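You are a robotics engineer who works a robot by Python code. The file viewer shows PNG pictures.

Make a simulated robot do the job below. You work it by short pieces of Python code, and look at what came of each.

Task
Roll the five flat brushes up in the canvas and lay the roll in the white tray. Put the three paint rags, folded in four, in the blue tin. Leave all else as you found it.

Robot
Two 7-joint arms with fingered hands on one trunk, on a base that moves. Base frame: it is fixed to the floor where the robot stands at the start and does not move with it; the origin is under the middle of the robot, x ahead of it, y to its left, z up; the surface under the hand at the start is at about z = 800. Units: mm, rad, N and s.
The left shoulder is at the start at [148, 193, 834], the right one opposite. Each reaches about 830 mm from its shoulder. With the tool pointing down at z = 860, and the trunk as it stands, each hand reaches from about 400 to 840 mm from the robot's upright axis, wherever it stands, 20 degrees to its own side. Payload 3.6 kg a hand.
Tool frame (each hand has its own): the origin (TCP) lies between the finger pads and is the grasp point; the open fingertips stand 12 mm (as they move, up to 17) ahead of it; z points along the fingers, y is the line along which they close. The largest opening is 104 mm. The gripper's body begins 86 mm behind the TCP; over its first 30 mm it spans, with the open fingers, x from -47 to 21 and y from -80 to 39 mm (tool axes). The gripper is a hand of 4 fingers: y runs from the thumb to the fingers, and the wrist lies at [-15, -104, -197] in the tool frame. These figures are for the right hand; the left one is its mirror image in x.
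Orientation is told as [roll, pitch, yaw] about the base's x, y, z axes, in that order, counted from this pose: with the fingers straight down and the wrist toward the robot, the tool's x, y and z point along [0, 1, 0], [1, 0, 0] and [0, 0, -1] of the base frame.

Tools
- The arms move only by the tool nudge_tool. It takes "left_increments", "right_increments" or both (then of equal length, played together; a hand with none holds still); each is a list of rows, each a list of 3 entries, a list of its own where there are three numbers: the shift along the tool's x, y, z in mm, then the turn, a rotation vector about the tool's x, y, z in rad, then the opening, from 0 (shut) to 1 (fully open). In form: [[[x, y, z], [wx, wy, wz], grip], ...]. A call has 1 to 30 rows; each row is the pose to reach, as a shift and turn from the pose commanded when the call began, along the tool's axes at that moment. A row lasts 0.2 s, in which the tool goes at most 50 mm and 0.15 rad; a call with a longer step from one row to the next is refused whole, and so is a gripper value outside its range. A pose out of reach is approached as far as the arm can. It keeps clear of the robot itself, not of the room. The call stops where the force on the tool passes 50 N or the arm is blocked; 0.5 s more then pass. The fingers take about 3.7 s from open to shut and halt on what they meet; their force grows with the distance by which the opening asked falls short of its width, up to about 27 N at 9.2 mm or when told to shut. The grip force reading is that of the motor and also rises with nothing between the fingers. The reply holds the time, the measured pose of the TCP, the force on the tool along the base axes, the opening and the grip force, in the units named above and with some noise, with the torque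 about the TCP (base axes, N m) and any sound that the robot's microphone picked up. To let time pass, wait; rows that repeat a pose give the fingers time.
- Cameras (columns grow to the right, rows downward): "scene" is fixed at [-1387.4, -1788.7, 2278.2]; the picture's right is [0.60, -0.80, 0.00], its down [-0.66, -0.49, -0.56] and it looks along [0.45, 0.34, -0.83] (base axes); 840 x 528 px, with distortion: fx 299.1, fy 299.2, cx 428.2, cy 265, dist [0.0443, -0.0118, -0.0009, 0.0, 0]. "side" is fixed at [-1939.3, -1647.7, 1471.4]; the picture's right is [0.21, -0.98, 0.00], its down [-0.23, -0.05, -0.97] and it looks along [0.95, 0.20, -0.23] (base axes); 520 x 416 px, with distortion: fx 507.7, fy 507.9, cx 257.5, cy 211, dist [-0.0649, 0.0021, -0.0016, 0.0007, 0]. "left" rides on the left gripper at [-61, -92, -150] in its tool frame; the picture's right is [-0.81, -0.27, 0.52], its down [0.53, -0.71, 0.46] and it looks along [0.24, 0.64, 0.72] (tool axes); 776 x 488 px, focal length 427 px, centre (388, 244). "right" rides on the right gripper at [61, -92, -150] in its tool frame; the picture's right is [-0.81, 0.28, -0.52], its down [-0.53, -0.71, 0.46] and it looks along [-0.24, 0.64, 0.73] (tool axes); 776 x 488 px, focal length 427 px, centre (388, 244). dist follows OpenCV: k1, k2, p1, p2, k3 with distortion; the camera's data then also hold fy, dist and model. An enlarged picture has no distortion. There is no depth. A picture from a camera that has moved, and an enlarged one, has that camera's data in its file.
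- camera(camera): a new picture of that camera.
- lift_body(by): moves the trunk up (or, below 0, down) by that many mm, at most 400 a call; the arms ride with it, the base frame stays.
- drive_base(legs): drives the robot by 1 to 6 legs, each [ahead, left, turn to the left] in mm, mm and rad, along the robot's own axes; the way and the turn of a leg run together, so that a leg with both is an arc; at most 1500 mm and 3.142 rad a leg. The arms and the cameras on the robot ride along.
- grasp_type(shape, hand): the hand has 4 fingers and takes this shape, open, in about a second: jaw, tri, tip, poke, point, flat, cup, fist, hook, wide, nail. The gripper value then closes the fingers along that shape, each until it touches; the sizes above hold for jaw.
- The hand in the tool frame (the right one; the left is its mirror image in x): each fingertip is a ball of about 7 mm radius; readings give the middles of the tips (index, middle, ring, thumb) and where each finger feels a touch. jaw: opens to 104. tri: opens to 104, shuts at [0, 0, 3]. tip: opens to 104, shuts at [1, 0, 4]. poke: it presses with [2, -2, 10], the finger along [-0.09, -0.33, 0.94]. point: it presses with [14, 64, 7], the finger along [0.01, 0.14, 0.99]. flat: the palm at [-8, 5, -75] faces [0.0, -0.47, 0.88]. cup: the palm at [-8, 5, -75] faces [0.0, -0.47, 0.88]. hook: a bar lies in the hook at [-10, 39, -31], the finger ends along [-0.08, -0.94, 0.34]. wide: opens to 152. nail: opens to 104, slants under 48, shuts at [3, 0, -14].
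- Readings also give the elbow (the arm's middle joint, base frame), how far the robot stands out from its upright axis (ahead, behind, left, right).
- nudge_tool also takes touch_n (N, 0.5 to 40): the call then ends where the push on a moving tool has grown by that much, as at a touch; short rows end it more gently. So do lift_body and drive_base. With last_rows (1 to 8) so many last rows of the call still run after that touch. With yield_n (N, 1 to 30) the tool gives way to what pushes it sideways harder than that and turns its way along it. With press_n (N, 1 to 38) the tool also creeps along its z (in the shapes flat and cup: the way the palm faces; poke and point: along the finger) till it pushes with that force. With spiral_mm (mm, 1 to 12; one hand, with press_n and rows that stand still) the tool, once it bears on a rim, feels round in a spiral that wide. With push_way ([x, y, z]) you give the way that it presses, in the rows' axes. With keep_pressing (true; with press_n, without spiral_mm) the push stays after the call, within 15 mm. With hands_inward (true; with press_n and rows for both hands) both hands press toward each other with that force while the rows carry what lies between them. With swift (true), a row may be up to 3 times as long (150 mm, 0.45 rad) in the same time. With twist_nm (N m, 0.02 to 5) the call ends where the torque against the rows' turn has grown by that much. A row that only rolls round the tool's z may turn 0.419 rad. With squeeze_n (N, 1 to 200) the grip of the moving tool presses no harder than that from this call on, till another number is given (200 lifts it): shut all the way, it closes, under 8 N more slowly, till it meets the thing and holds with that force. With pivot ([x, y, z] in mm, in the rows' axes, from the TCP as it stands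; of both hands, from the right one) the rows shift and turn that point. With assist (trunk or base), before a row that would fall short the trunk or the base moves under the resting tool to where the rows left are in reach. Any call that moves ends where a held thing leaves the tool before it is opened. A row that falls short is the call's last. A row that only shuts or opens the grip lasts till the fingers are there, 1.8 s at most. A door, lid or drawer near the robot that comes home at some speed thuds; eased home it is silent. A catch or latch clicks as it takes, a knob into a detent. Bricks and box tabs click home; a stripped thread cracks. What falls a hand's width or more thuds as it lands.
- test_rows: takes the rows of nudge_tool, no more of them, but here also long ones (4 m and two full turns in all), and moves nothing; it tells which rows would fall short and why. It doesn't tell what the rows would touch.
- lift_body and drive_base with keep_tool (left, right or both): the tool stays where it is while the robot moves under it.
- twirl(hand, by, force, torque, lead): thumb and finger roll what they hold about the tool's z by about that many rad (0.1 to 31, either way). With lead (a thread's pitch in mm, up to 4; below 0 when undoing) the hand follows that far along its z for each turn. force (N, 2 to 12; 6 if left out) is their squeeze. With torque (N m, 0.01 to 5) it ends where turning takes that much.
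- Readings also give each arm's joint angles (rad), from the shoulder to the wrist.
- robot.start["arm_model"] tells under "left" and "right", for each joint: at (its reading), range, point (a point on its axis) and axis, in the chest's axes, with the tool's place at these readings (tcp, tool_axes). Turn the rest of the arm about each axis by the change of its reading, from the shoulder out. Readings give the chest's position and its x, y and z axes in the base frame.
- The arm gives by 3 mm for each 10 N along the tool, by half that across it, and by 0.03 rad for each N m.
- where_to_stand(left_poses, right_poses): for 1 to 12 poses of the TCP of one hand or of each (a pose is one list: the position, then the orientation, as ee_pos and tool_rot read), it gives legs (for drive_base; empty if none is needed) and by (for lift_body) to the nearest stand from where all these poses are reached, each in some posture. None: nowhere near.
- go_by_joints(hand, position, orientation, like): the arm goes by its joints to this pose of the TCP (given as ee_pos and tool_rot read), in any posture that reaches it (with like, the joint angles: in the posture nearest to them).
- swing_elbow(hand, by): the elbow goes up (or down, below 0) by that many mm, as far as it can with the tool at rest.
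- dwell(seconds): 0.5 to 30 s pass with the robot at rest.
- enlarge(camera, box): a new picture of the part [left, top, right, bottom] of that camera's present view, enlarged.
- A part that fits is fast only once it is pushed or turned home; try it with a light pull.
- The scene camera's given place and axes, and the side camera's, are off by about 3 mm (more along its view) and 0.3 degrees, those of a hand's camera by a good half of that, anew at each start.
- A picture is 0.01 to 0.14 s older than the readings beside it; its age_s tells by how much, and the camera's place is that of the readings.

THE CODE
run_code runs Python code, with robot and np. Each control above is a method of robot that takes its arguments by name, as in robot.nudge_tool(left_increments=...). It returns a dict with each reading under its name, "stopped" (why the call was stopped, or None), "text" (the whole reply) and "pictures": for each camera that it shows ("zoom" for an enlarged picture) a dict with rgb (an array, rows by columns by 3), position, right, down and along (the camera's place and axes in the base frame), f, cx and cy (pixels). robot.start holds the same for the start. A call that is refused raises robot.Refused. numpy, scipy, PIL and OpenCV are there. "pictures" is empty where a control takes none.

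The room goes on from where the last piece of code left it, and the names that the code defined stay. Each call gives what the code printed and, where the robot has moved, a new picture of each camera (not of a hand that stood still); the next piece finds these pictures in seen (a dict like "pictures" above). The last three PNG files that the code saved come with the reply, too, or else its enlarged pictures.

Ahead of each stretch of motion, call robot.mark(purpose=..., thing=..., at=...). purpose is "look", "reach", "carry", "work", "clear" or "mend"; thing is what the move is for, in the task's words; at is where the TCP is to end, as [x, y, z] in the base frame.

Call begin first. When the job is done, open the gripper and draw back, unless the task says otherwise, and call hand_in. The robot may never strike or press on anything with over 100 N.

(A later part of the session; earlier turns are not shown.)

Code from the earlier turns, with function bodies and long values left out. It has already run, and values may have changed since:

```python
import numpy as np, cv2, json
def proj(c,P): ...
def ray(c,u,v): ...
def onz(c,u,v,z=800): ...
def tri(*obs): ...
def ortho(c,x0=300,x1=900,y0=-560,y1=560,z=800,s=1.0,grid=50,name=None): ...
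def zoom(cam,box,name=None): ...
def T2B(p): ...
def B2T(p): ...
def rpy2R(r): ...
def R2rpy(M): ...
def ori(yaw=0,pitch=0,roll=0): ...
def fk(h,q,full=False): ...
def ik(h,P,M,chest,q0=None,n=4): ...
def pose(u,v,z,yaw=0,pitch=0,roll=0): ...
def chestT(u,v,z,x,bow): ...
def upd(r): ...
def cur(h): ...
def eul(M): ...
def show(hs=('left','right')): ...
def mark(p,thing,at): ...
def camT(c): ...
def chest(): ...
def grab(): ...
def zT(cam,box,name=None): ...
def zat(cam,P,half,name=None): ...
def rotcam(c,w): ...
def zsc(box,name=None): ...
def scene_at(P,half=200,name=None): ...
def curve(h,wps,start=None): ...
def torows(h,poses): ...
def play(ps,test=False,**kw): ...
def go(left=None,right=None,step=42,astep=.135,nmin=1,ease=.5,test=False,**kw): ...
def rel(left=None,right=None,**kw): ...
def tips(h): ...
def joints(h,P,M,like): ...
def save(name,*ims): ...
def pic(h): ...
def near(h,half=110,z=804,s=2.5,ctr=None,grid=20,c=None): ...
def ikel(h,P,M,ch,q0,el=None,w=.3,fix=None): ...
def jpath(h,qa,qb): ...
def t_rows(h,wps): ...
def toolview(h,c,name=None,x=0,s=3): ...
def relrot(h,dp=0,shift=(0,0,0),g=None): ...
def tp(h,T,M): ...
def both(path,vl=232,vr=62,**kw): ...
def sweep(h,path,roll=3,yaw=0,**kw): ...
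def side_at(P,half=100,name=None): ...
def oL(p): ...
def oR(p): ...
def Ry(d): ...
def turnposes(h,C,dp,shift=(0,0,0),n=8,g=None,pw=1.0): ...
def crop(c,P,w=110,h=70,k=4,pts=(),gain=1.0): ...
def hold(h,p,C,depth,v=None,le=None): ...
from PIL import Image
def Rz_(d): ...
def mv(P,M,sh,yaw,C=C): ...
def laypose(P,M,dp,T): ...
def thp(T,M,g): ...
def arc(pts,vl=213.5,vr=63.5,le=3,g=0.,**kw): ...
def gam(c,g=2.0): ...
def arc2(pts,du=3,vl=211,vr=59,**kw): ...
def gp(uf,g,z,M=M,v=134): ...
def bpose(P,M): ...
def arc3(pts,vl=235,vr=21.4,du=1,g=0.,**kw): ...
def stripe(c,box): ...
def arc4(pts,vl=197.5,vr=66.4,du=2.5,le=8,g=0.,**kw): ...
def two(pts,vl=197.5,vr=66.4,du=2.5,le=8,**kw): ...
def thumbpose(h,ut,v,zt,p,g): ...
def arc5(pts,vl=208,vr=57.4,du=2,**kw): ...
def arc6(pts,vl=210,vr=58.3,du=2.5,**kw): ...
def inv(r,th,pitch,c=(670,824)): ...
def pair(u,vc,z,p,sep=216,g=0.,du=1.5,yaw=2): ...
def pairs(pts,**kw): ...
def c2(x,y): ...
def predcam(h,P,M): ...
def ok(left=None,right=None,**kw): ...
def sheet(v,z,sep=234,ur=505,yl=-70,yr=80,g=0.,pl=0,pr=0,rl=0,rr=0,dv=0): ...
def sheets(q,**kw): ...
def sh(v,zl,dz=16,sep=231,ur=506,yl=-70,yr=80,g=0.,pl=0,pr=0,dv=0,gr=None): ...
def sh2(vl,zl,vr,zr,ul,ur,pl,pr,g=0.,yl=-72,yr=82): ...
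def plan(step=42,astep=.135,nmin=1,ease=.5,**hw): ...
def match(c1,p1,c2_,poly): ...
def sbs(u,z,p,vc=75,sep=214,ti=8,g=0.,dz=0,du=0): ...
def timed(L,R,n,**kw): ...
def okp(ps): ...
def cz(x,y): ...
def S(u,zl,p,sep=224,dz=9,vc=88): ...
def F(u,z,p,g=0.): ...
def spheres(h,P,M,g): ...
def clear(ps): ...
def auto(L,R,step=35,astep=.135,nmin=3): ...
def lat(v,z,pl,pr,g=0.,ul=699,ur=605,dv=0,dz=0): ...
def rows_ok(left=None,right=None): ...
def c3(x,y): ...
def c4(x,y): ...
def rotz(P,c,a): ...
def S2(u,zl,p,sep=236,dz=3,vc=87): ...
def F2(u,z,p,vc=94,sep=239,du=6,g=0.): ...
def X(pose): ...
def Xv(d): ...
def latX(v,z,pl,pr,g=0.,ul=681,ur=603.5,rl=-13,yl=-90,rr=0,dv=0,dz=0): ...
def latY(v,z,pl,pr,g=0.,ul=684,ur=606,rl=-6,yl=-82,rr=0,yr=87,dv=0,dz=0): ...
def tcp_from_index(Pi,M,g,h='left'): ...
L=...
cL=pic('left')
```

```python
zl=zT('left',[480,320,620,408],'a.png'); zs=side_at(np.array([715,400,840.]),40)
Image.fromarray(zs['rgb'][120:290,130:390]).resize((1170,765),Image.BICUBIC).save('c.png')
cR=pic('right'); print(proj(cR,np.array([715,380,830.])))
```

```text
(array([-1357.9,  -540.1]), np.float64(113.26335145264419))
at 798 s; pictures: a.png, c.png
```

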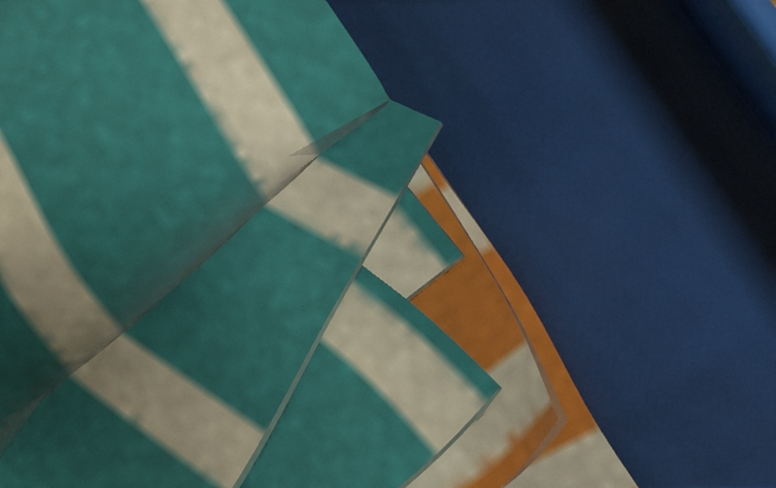

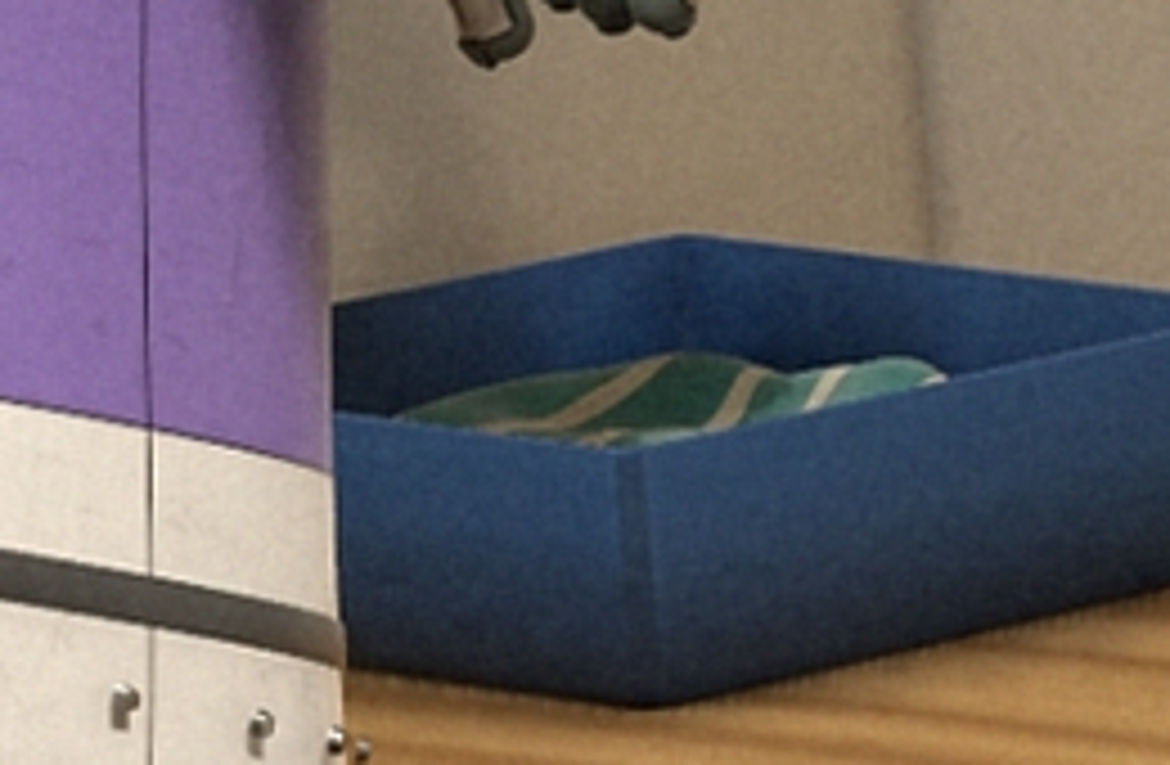

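```python
for px in [(690,352),(900,357),(610,436)]:
    p=(130+px[0]/4.5,120+px[1]/4.5); d_=ray(zs,*p); o=zs['position']
    print(px,[ (o+d_*(u-o[0])/d_[0]).round() for u in (700,750,790)])
# stripe spacing gives the height of the flat part
cL=pic('left')
for zz in (815,820,825,830): print(zz,np.linalg.norm(onz(cL,490,312,zz)-onz(cL,463,336,zz)).round(1),onz(cL,528,357,zz).round(),onz(cL,494,385,zz).round())
Ms=ori(-8,20,0)
L=[((738,388,885),ori(-6,12,0),.05),((740,382,838),Ms,0),((720,382,832),Ms,0),((697,384,830),Ms,0)]
print(ok(L,None,step=14))
sp,rr=spheres('left',np.array((697,384,826.)),Ms,0); print(np.c_[sp,rr].round()[np.argsort(sp[:,0])[:8]])
```

```text
(690, 352) [array([700., 361., 870.]), array([750., 411., 857.]), array([790., 452., 847.])]
(900, 357) [array([700., 300., 874.]), array([750., 349., 861.]), array([790., 388., 850.])]
(610, 436) [array([700., 387., 849.]), array([750., 438., 836.]), array([790., 479., 825.])]
815 25.8 [721. 372. 815.] [717. 401. 815.]
820 25.3 [719. 372. 820.] [715. 400. 820.]
825 24.9 [717. 371. 825.] [713. 399. 825.]
830 24.4 [715. 371. 830.] [712. 398. 830.]
True
[[ 654.  328.  998.   26.]
 [ 669.  403. 1047.   55.]
 [ 670.  357.  983.   14.]
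 [ 686.  380.  909.   22.]
 [ 687.  385.  859.   12.]
 [ 690.  385.  827.    8.]
 [ 694.  400.  987.   42.]
 [ 702.  377.  821.    8.]]
at 798 s; pictures: scene, side
```

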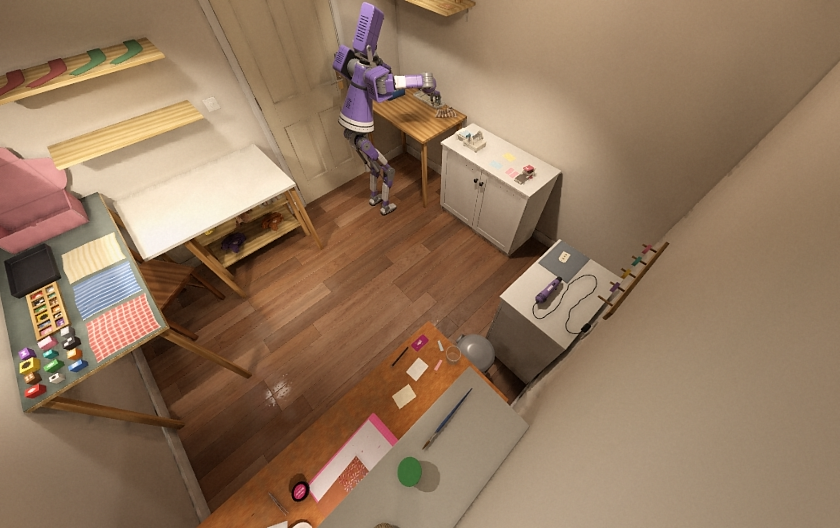

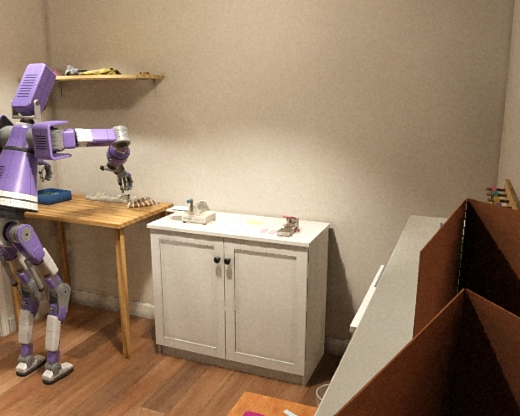

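```python
Ms=ori(-4,-5,0)
L=[((738,391,880),ori(-4,-3,0),.2),((745,388,836),Ms,.2)]
if ok(L,None,step=22):
    mark('work','teal paint rag',L[-1][0]); go(L,None,step=22,touch_n=4)
show(['left']); print(tips('left'))
zl=zat('left',np.array([745,388,825.]),90,'a.png')
```

```text
left P [745.2 387.5 836. ] ypr [-4.1 -5.2  0. ] F [ 0.2 -0.3  0.6] w 21.4 ff 0.1 elb [ 356.   462.2 1117. ] q [1.01, 1.03, -0.99, 1.4, 0.92, -0.57, 0.39]
left joints allow a turn about the tool's z of: [0.0, -2.269]
[[762.6 380.2 833.6]
 [763.5 397.5 833.5]
 [765.5 414.6 838. ]
 [726.6 388.5 830.5]]
at 803 s; pictures: scene, left, side, a.png
```

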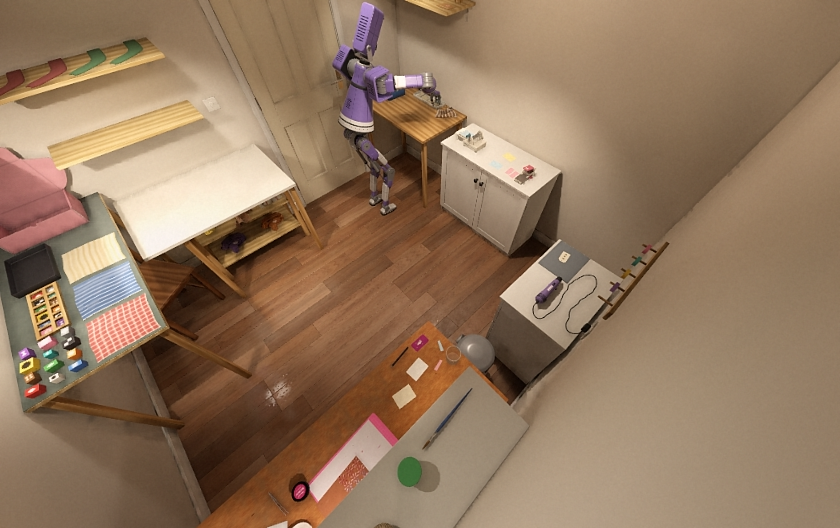

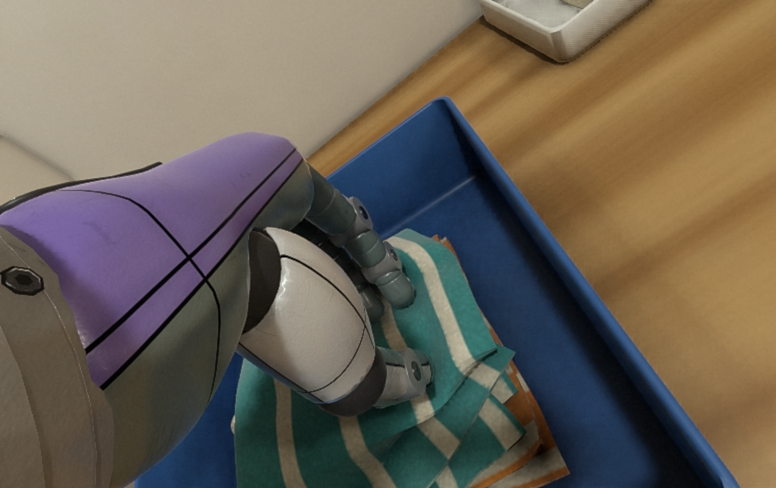

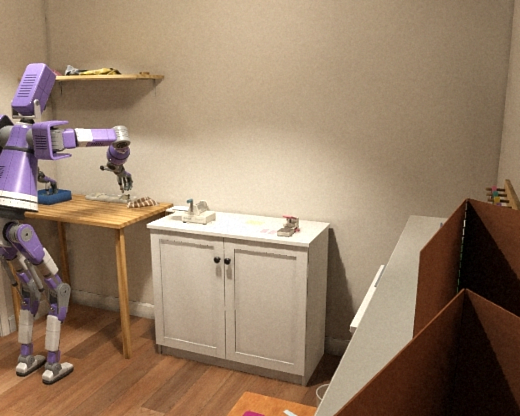

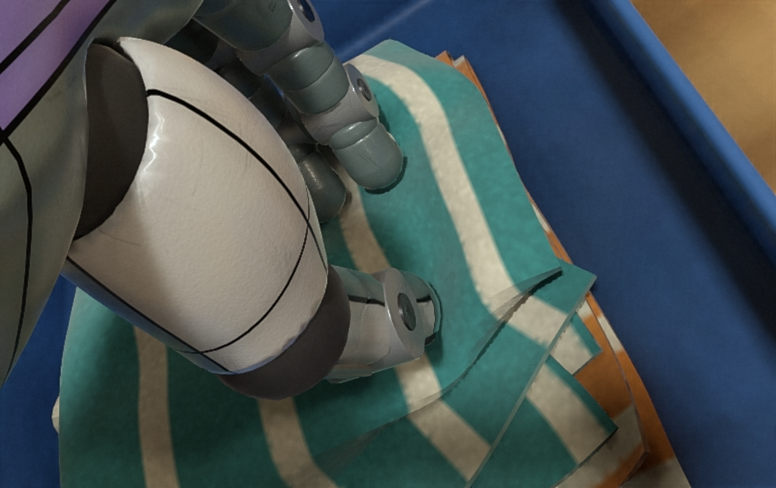

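```python
rows=[((0,-4*k/10,-2*k/10),.2+.62*k/10) for k in range(1,11)]+[((0,-4,-2),.82)]
rel(left=rows)
rel(left=[((0,0,0),.82)]*6,press_n=3)
show(['left']); print(tips('left'))
zl=zat('left',np.array([745,388,825.]),100,'a.png')
```

```text
left P [745.6 383.8 827. ] ypr [-4.1 -5.2  0. ] F [0.6 0.1 0.4] w 86.0 ff 0.0 elb [ 357.7  458.4 1111. ] q [1.0, 1.01, -0.99, 1.38, 0.9, -0.56, 0.4]
left_mean force: [0.4, -0.27, 0.16] | right_mean force: [0.27, -0.49, -0.02] | left joints allow a turn about the tool's z of: [0.0, -2.269]
[[794.6 374.2 827.7]
 [795.  391.2 827.9]
 [797.4 408.5 831. ]
 [695.9 388.4 819.5]]
at 809 s; pictures: scene, left, side, a.png
```

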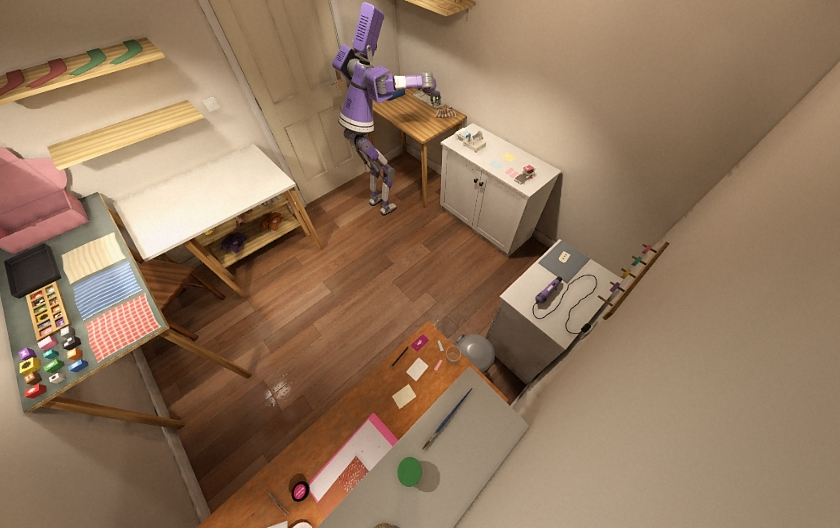

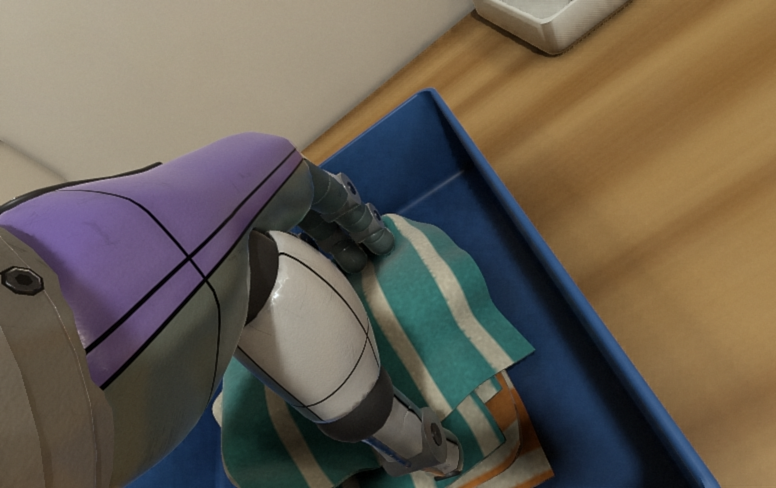

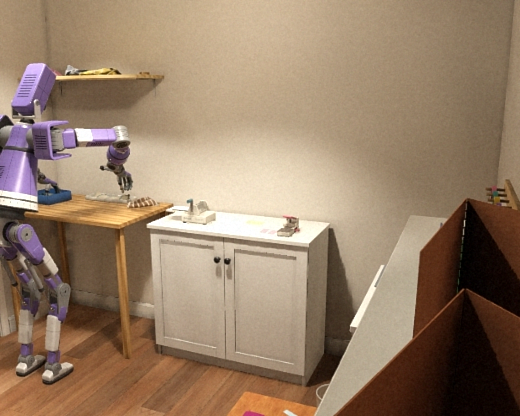

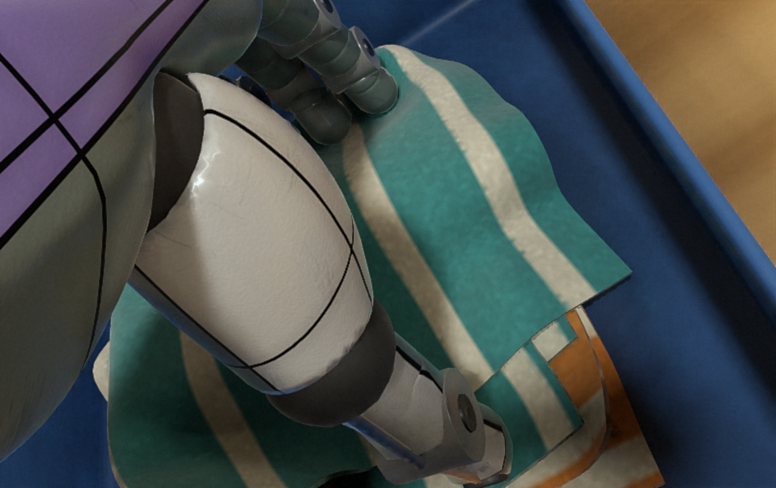

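```python
mark('clear','teal paint rag',(705,400,950))
go([((745,384,850),ori(-4,-5,0),.8),((735,388,895),ori(-4,-3,0),.6),((705,400,950),ori(-6,0,0),.35)],None,step=26)
cL=pic('left'); save('a.png',ortho(cL,620,860,290,540,z=820,s=2.5)); zl=zat('left',np.array([735,400,818.]),110,'b.png')
zs=side_at(np.array([715,400,840.]),40)
Image.fromarray(zs['rgb'][120:290,130:390]).resize((1170,765),Image.BICUBIC).save('c.png')
```

```text
STOP: stopped in row 3 (left hand): the held thing left the tool; the commanded pose is now the measured one
at 810 s; pictures: scene, left, side, a.png, b.png, c.png
```

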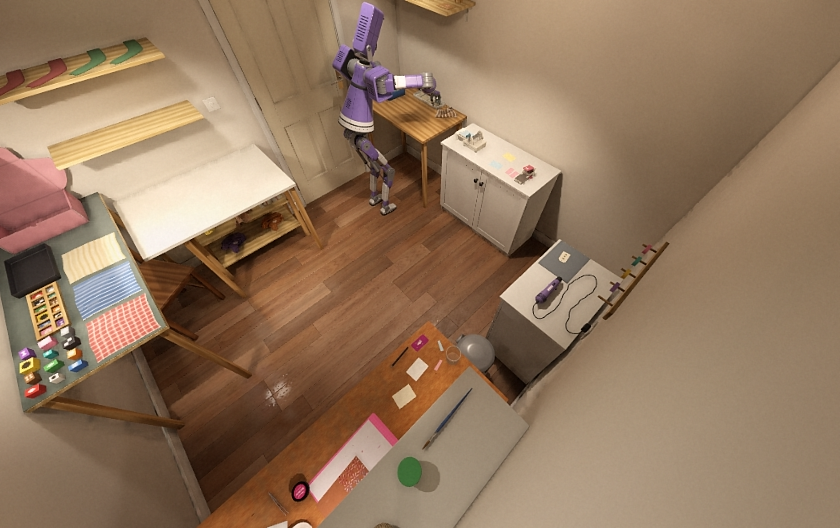

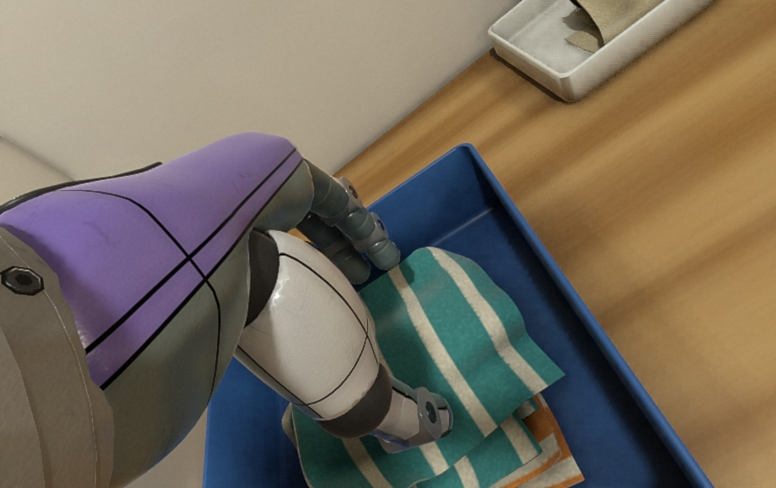

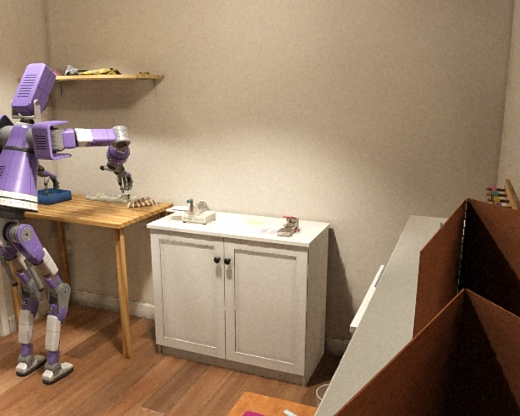

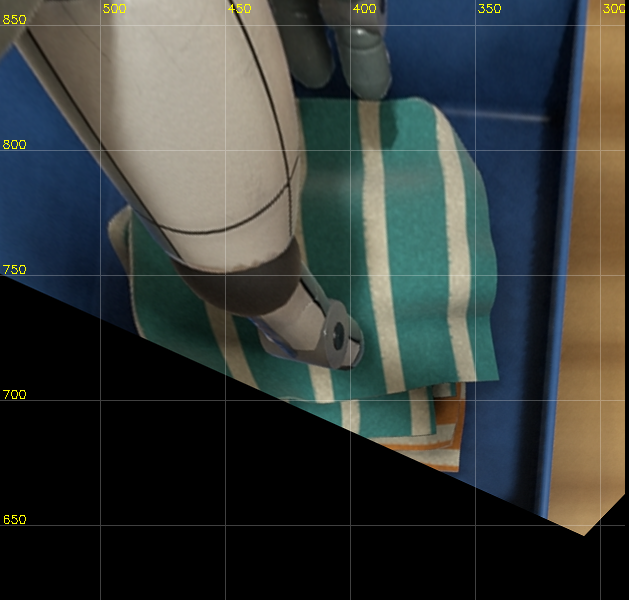

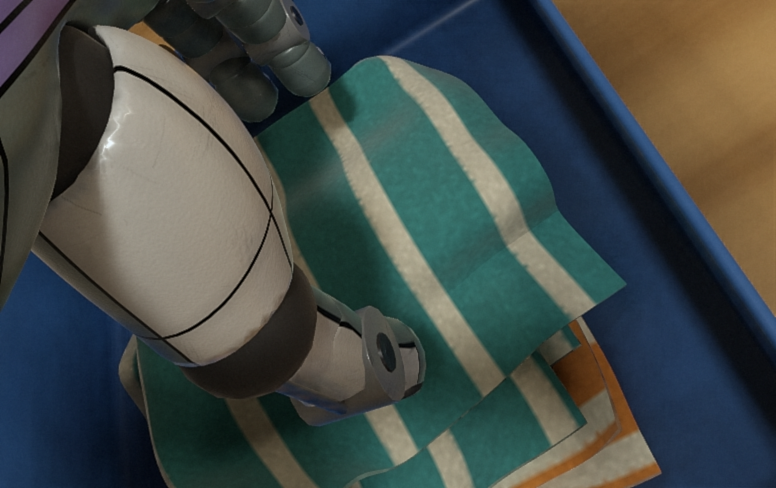

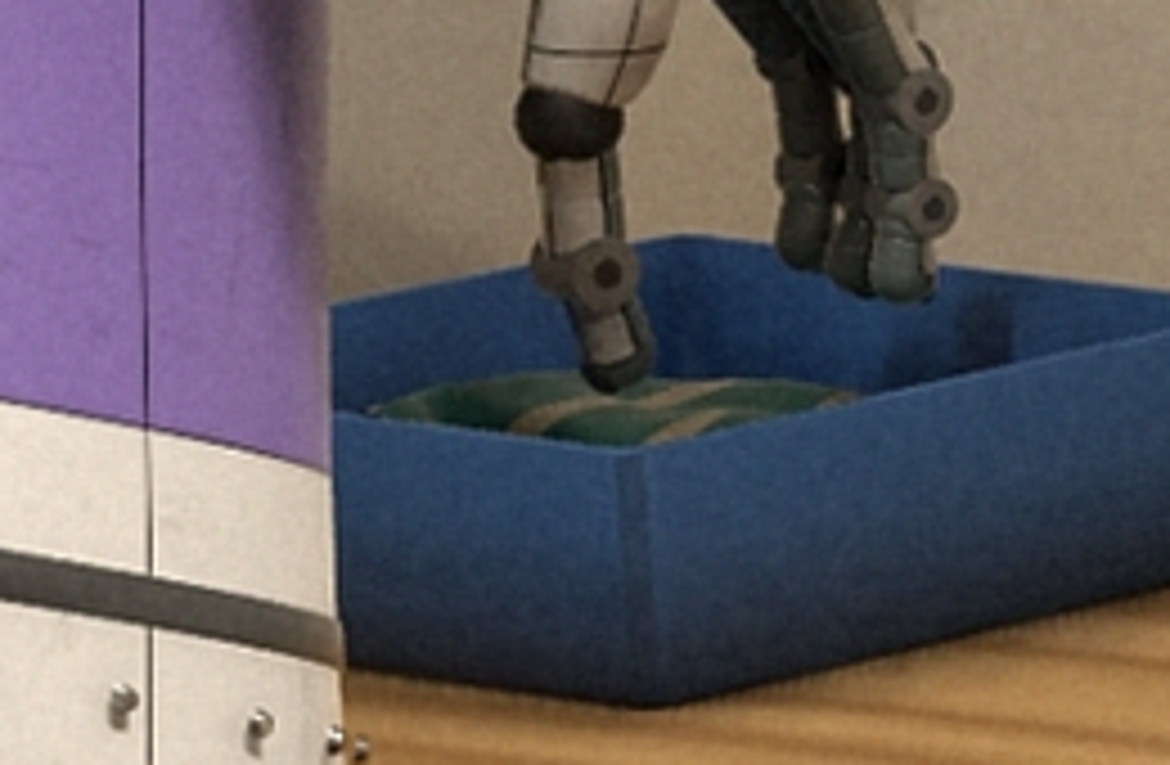

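```python
Ms=ori(-4,2,0)
L=[((745,372,866),ori(-4,-1,0),.4),((746,362,856),Ms,.12),((744,362,833),Ms,.04)]
if ok(L,None,step=10):
    mark('mend','teal paint rag',L[-1][0]); go(L,None,step=6,nmin=10)
show(['left']); print(tips('left'))
cL=pic('left'); zl=zat('left',np.array([725,370,820.]),80,'b.png')
```

```text
left P [744.  362.1 832.7] ypr [-4.   1.6  0.1] F [ 0.5 -0.5  0.6] w 5.0 ff 4.1 elb [ 374.8  448.3 1110. ] q [1.07, 0.96, -0.99, 1.38, 0.93, -0.75, 0.38]
left joints allow a turn about the tool's z of: [1.047, -2.094]
[[748.1 355.5 830. ]
 [751.4 373.  829.4]
 [749.2 389.9 831.2]
 [739.1 363.2 832. ]]
at 813 s; pictures: scene, left, side, b.png
```

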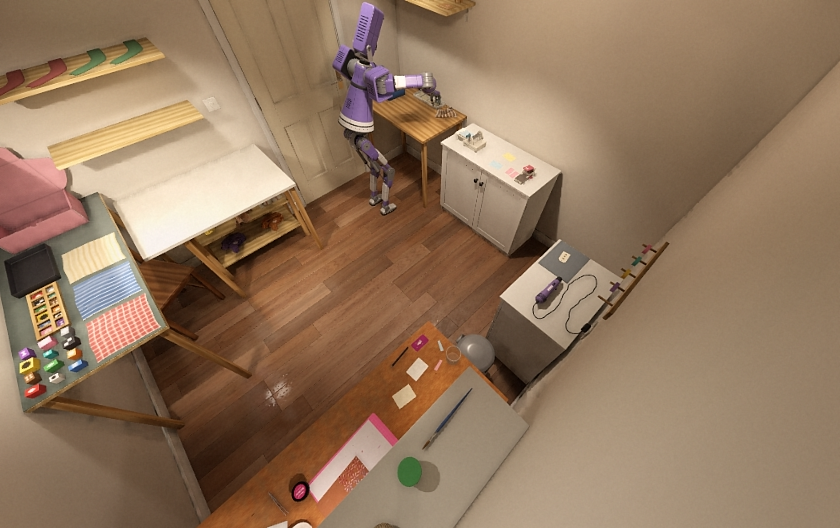

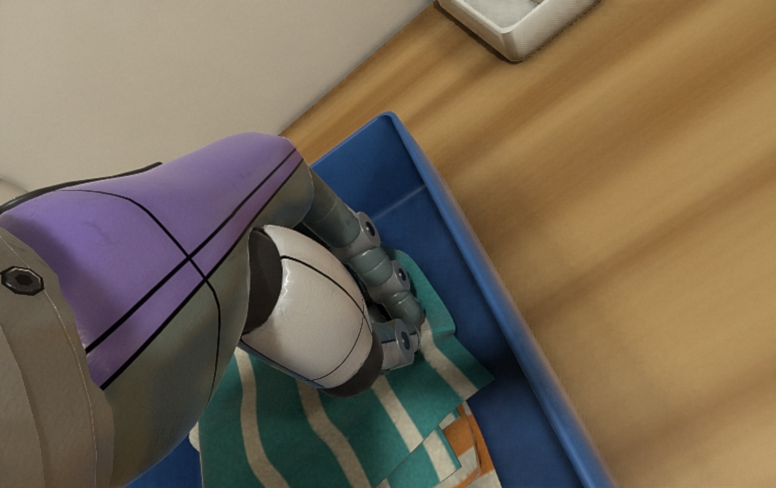

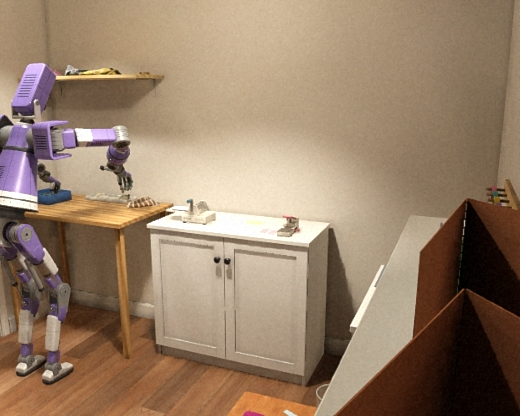

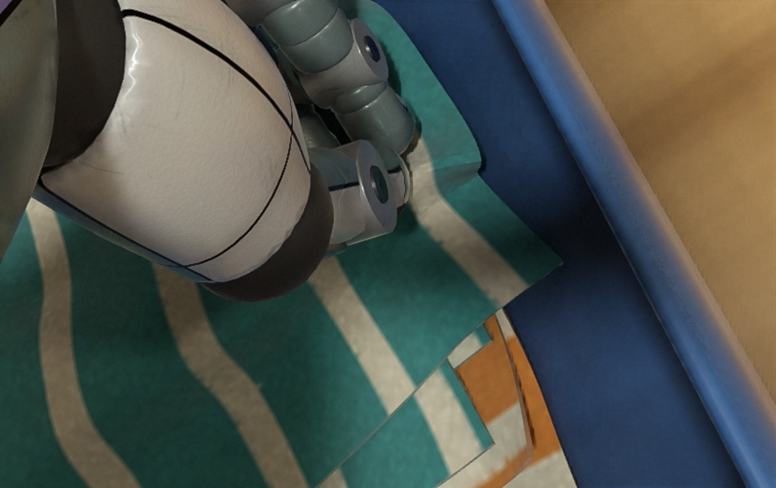

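```python
mark('mend','teal paint rag',cur('left')[0]+[-19,15,-3])
rel(left=[(np.array([-19,15,0])*t+[0,0,-3*min(1,2*t)],.04) for t in (.1,.3,.55,.8,.95,1)])
show(['left'])
cL=pic('left'); save('a.png',ortho(cL,620,860,290,540,z=818,s=2.5)); zl=zat('left',np.array([715,375,820.]),80,'b.png')
```

```text
left P [724.9 376.9 830.4] ypr [-4.   1.6  0.1] F [ 0.4 -0.   0.3] w 0.0 ff 0.9 elb [ 358.3  460.6 1117. ] q [1.02, 1.02, -0.98, 1.43, 0.95, -0.72, 0.38]
left joints allow a turn about the tool's z of: [1.222, -2.269]
at 815 s; pictures: scene, left, side, a.png, b.png
```

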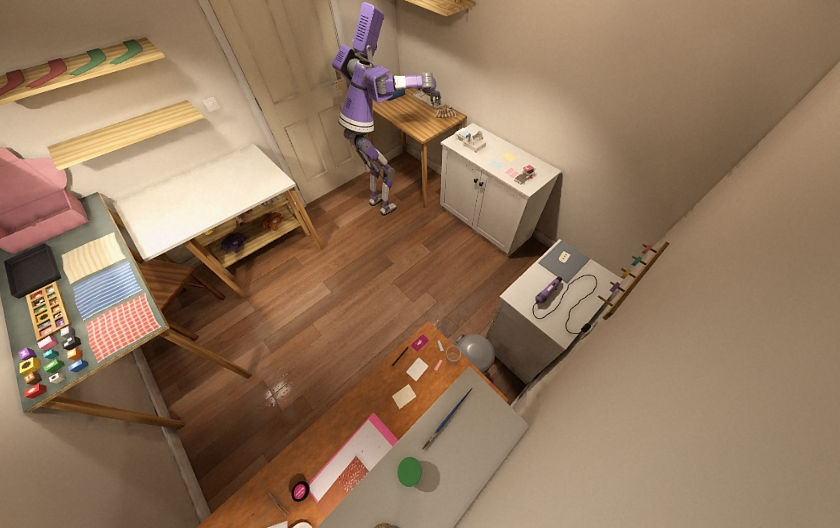

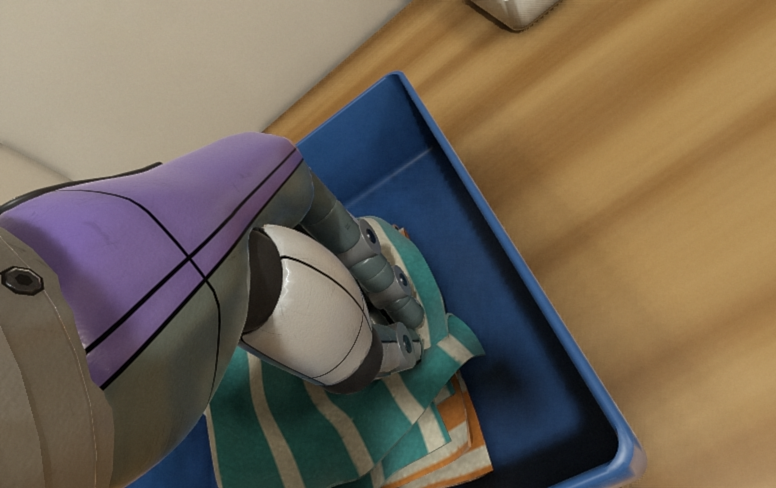

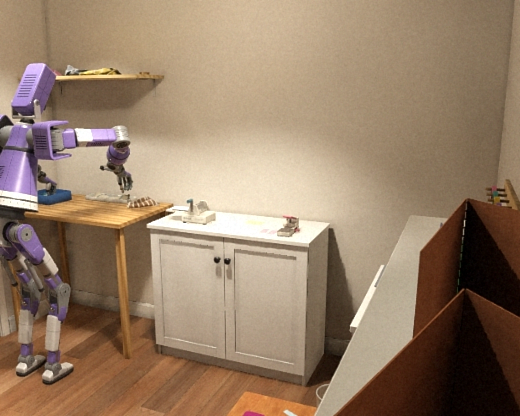

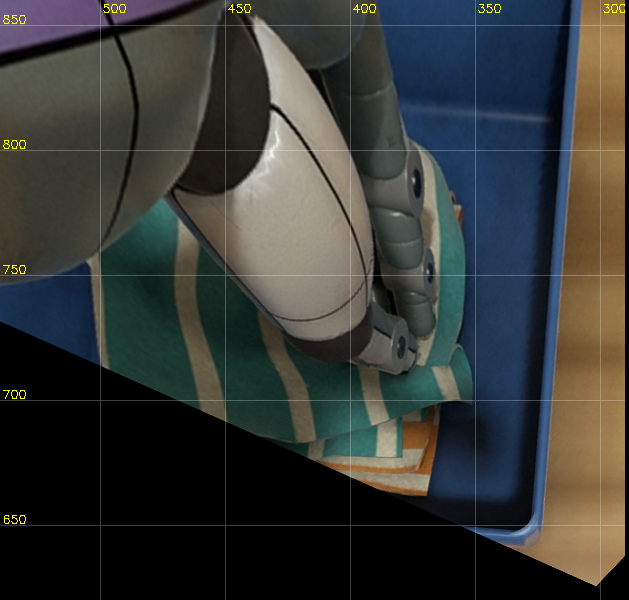

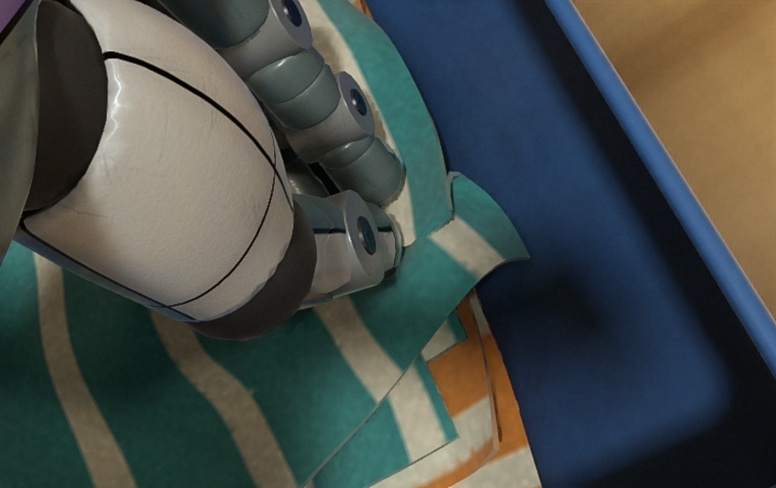

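```python
mark('clear','teal paint rag',(700,405,940))
rel(left=[((0,0,5),.04),((0,0,16),.06),((-1,2,32),.1)])
go([((712,395,910),ori(-4,1,0),.2),((700,405,940),ori(-6,0,0),.25)],None,step=26)
show(['left'])
cL=pic('left'); save('a.png',ortho(cL,620,860,290,540,z=818,s=2.5)); zl=zat('left',np.array([715,385,820.]),80,'b.png')
```

```text
left P [700.7 404.6 939.4] ypr [-6.   0.3 -0. ] F [ 0.5 -0.4  0.1] w 26.5 ff 0.1 elb [ 321.1  497.5 1176. ] q [1.07, 1.27, -0.89, 1.68, 1.15, -0.84, 0.31]
left joints allow a turn about the tool's z of: [1.745, -2.967]
at 817 s; pictures: scene, left, side, a.png, b.png
```

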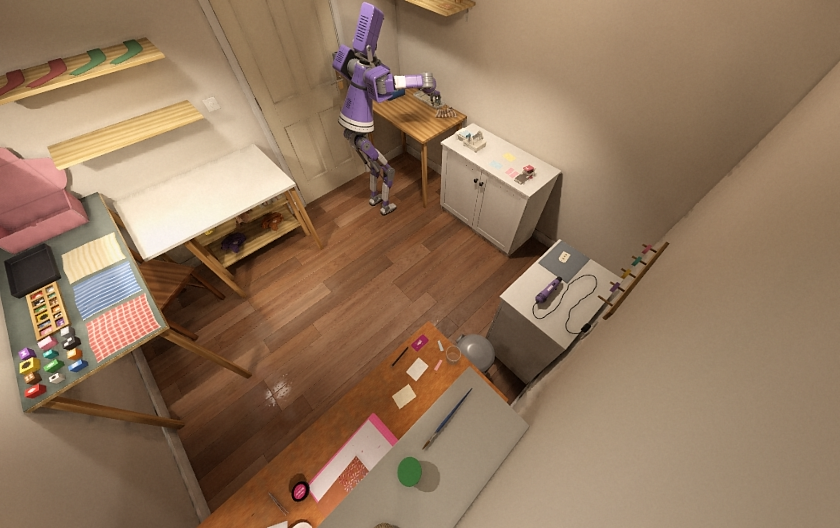

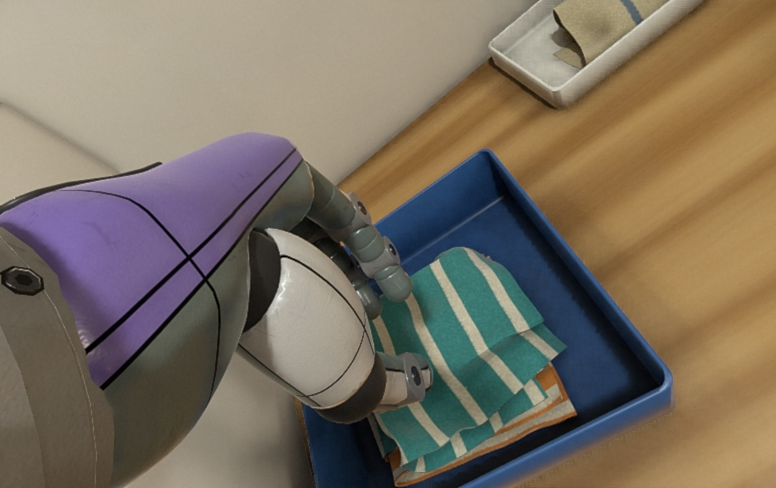

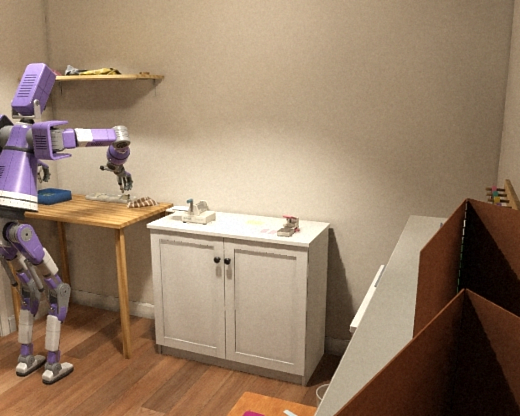

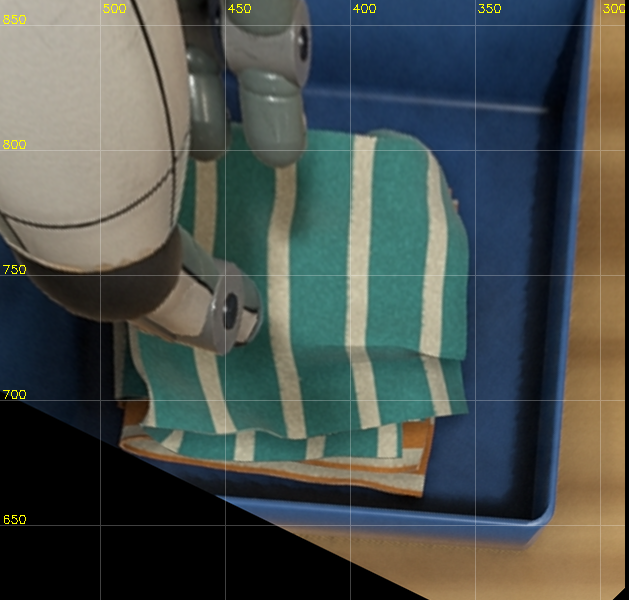

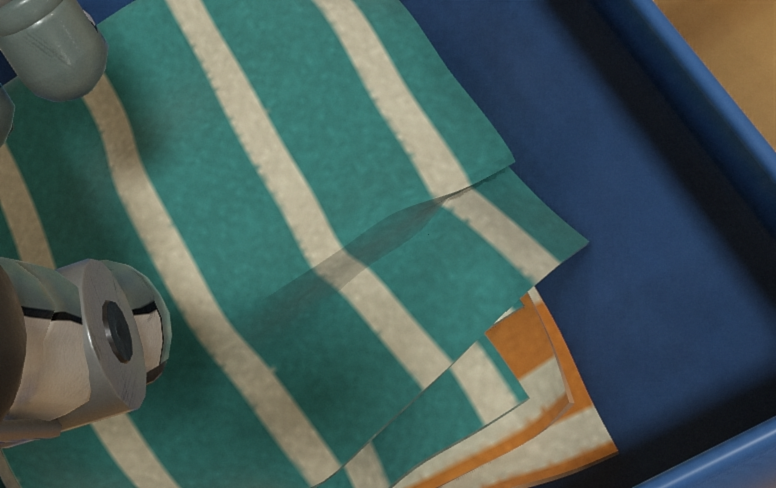

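```python
cR=pic('right')
zr=zT('right',[270,250,410,338],'a.png'); zs=side_at(np.array([850,-130,815.]),40)
Image.fromarray(zs['rgb'][130:290,140:380]).resize((1200,800),Image.BICUBIC).save('c.png')
zr2=zT('right',[250,260,560,455],'b.png')
```

```text
at 817 s; pictures: a.png, c.png, b.png
```

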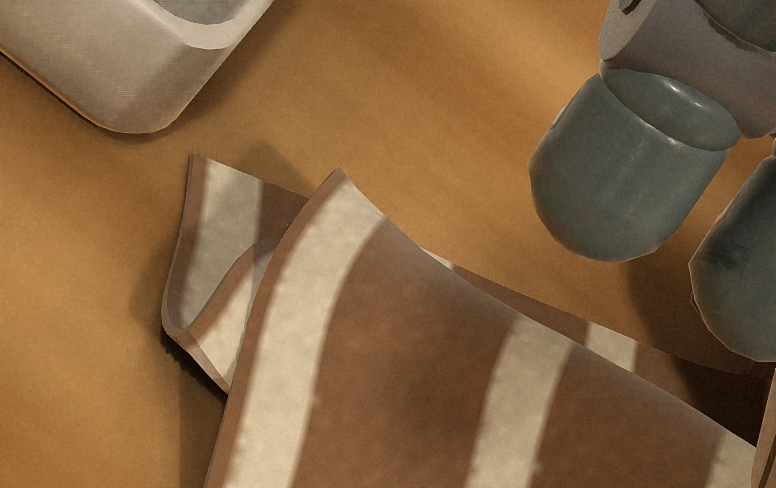

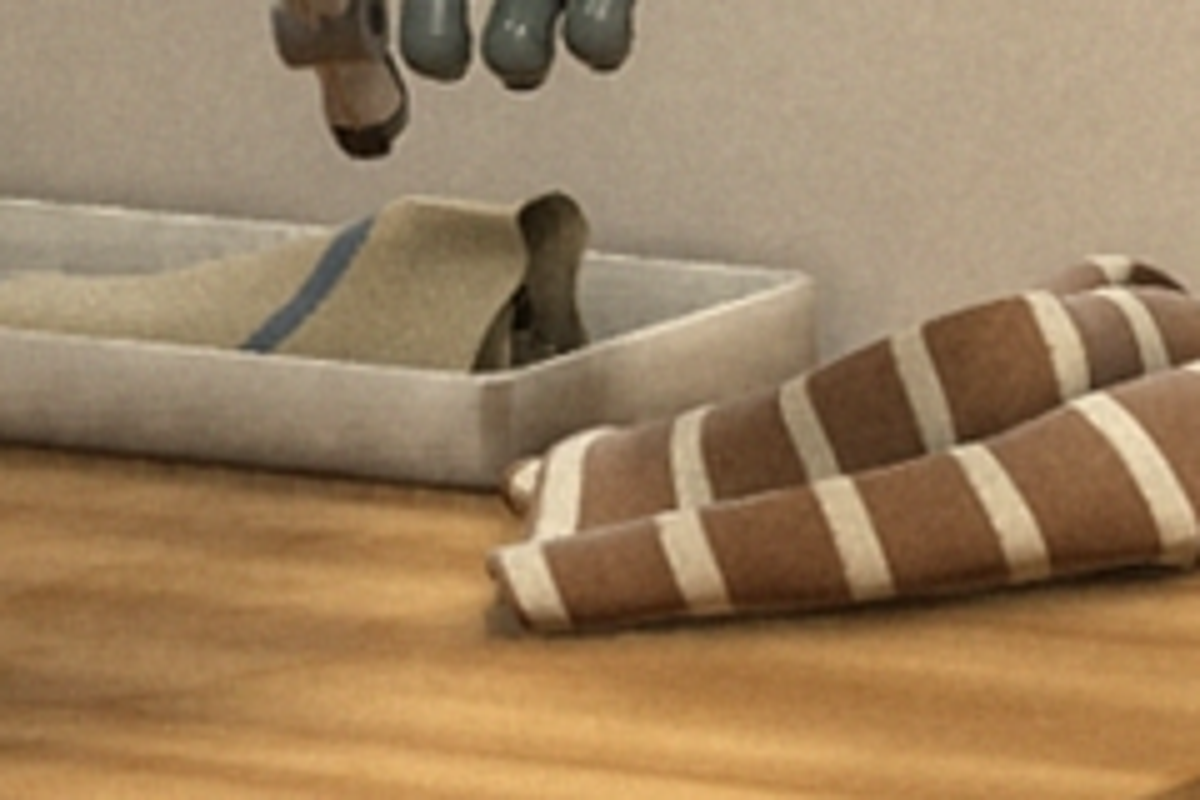

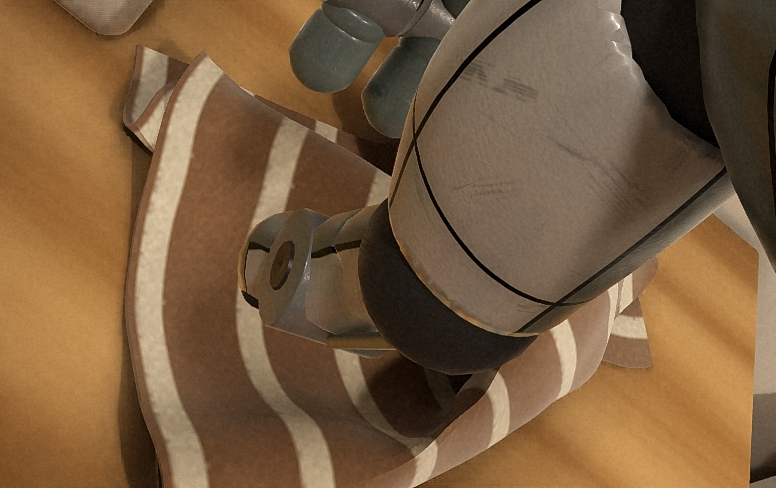

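```python
zc=scene_at(np.array([850,-130,815.]),60); uv=proj(zc,np.array([850,-130,815.]))[0]; x,y=int(uv[0]),int(uv[1])
Image.fromarray(zc['rgb'][y-50:y+70,x-80:x+100]).resize((1080,720),Image.BICUBIC).save('a.png'); print(x-80,y-50)
print('top corner',tri((zr,338,169),(zs,261,215.6)))
for zz in (803,810,816,822,828): print(zz,[onz(zr,a_,b_,zz).round()[:2] for a_,b_ in [(338,169),(190,153),(165,328),(255,300),(205,487),(420,247),(520,312),(120,133)]])
```

```text
343 208
top corner (array([ 872.5, -112.2,  815.3]), [np.float64(1.0936023811033406), np.float64(1.0936023811032127)])
803 [array([ 885., -114.]), array([871., -97.]), array([ 847., -108.]), array([ 859., -115.]), array([ 833., -123.]), array([ 883., -129.]), array([ 885., -145.]), array([867., -89.])]
810 [array([ 879., -113.]), array([865., -97.]), array([ 842., -108.]), array([ 853., -114.]), array([ 828., -122.]), array([ 877., -128.]), array([ 879., -144.]), array([861., -89.])]
816 [array([ 873., -113.]), array([860., -97.]), array([ 837., -107.]), array([ 849., -114.]), array([ 824., -121.]), array([ 871., -127.]), array([ 873., -143.]), array([856., -89.])]
822 [array([ 868., -112.]), array([855., -97.]), array([ 833., -107.]), array([ 844., -113.]), array([ 820., -121.]), array([ 866., -126.]), array([ 868., -141.]), array([851., -89.])]
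828 [array([ 862., -112.]), array([850., -97.]), array([ 828., -107.]), array([ 839., -113.]), array([ 816., -120.]), array([ 861., -125.]), array([ 862., -140.]), array([846., -89.])]
at 817 s; pictures: a.png
```

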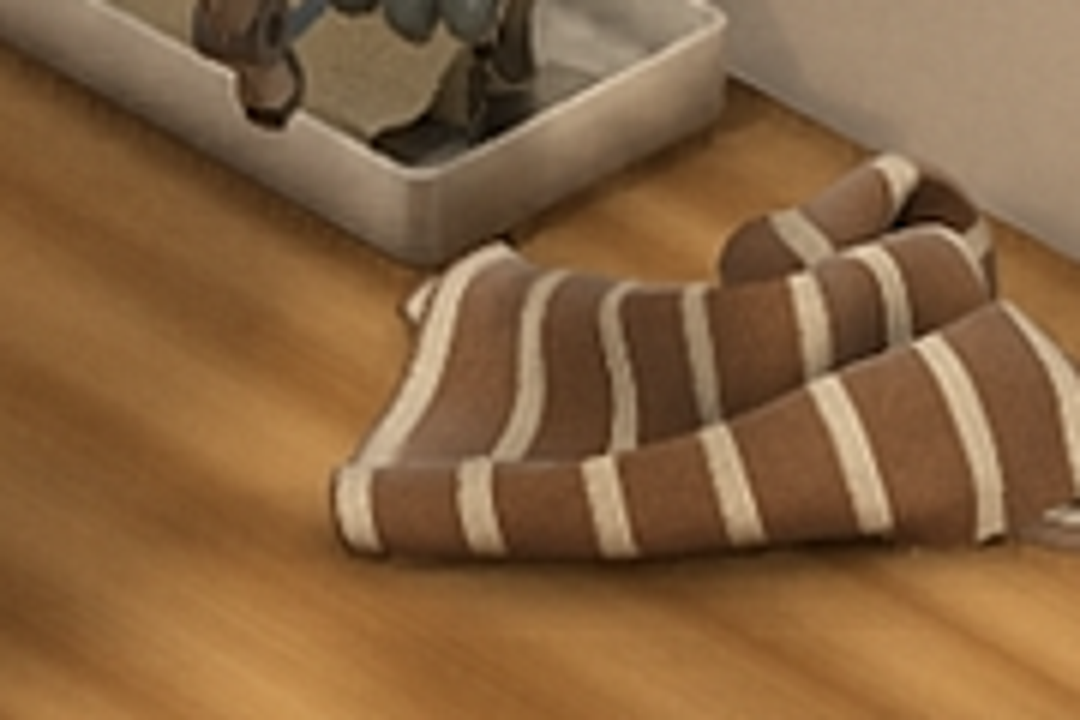

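```python
cR0,zr0=cR,zr
print('top corner',tri((zr,338,169),(zs,261,215.6),(zc,427.2,248.5)))
L=[((695,300,965),ori(-12,-3,-22),.22),((690,150,955),ori(-20,-6,-50),.18)]
R=[((822,-131,890),ori(6,-8,0),.28),((852,-126,866),ori(2,-6,0),.3)]
ps=auto(L,R,step=32); print(len(ps['left']),clear(ps).min())
if okp(ps):
    mark('reach','brown paint rag',R[-1][0]); play(ps)
show()
zl=zat('left',np.array([850,-120,812.]),45,'a.png'); zr=zat('right',np.array([860,-118,812.]),50,'b.png')
```

```text
top corner (array([ 873.5, -112.4,  814.8]), [np.float64(0.732304113358408), np.float64(1.6215376804134267), np.float64(0.9636574453157598)])
11 182.0
left P [689.9 150.1 955.8] ypr [-20.   -5.9 -50. ] F [ 0.6 -0.4 -0.3] w 19.2 ff 0.0 elb [ 366.8  441.8 1093. ] q [0.96, 0.92, -0.8, 1.57, 1.98, -0.74, -0.1]
right P [ 852.6 -126.4  866.7] ypr [ 2.2 -6.1 -0.1] F [ 0.3 -0.   0.1] w 30.7 ff 0.1 elb [ 526.7 -280.2 1210. ] q [1.83, 0.41, -2.17, 1.16, 0.82, -0.55, 1.4]
left joints allow a turn about the tool's z of: [1.396, -2.793] | right joints allow a turn about the tool's z of: [1.222, -0.349]
at 820 s; pictures: scene, right, left, side, a.png, b.png
```

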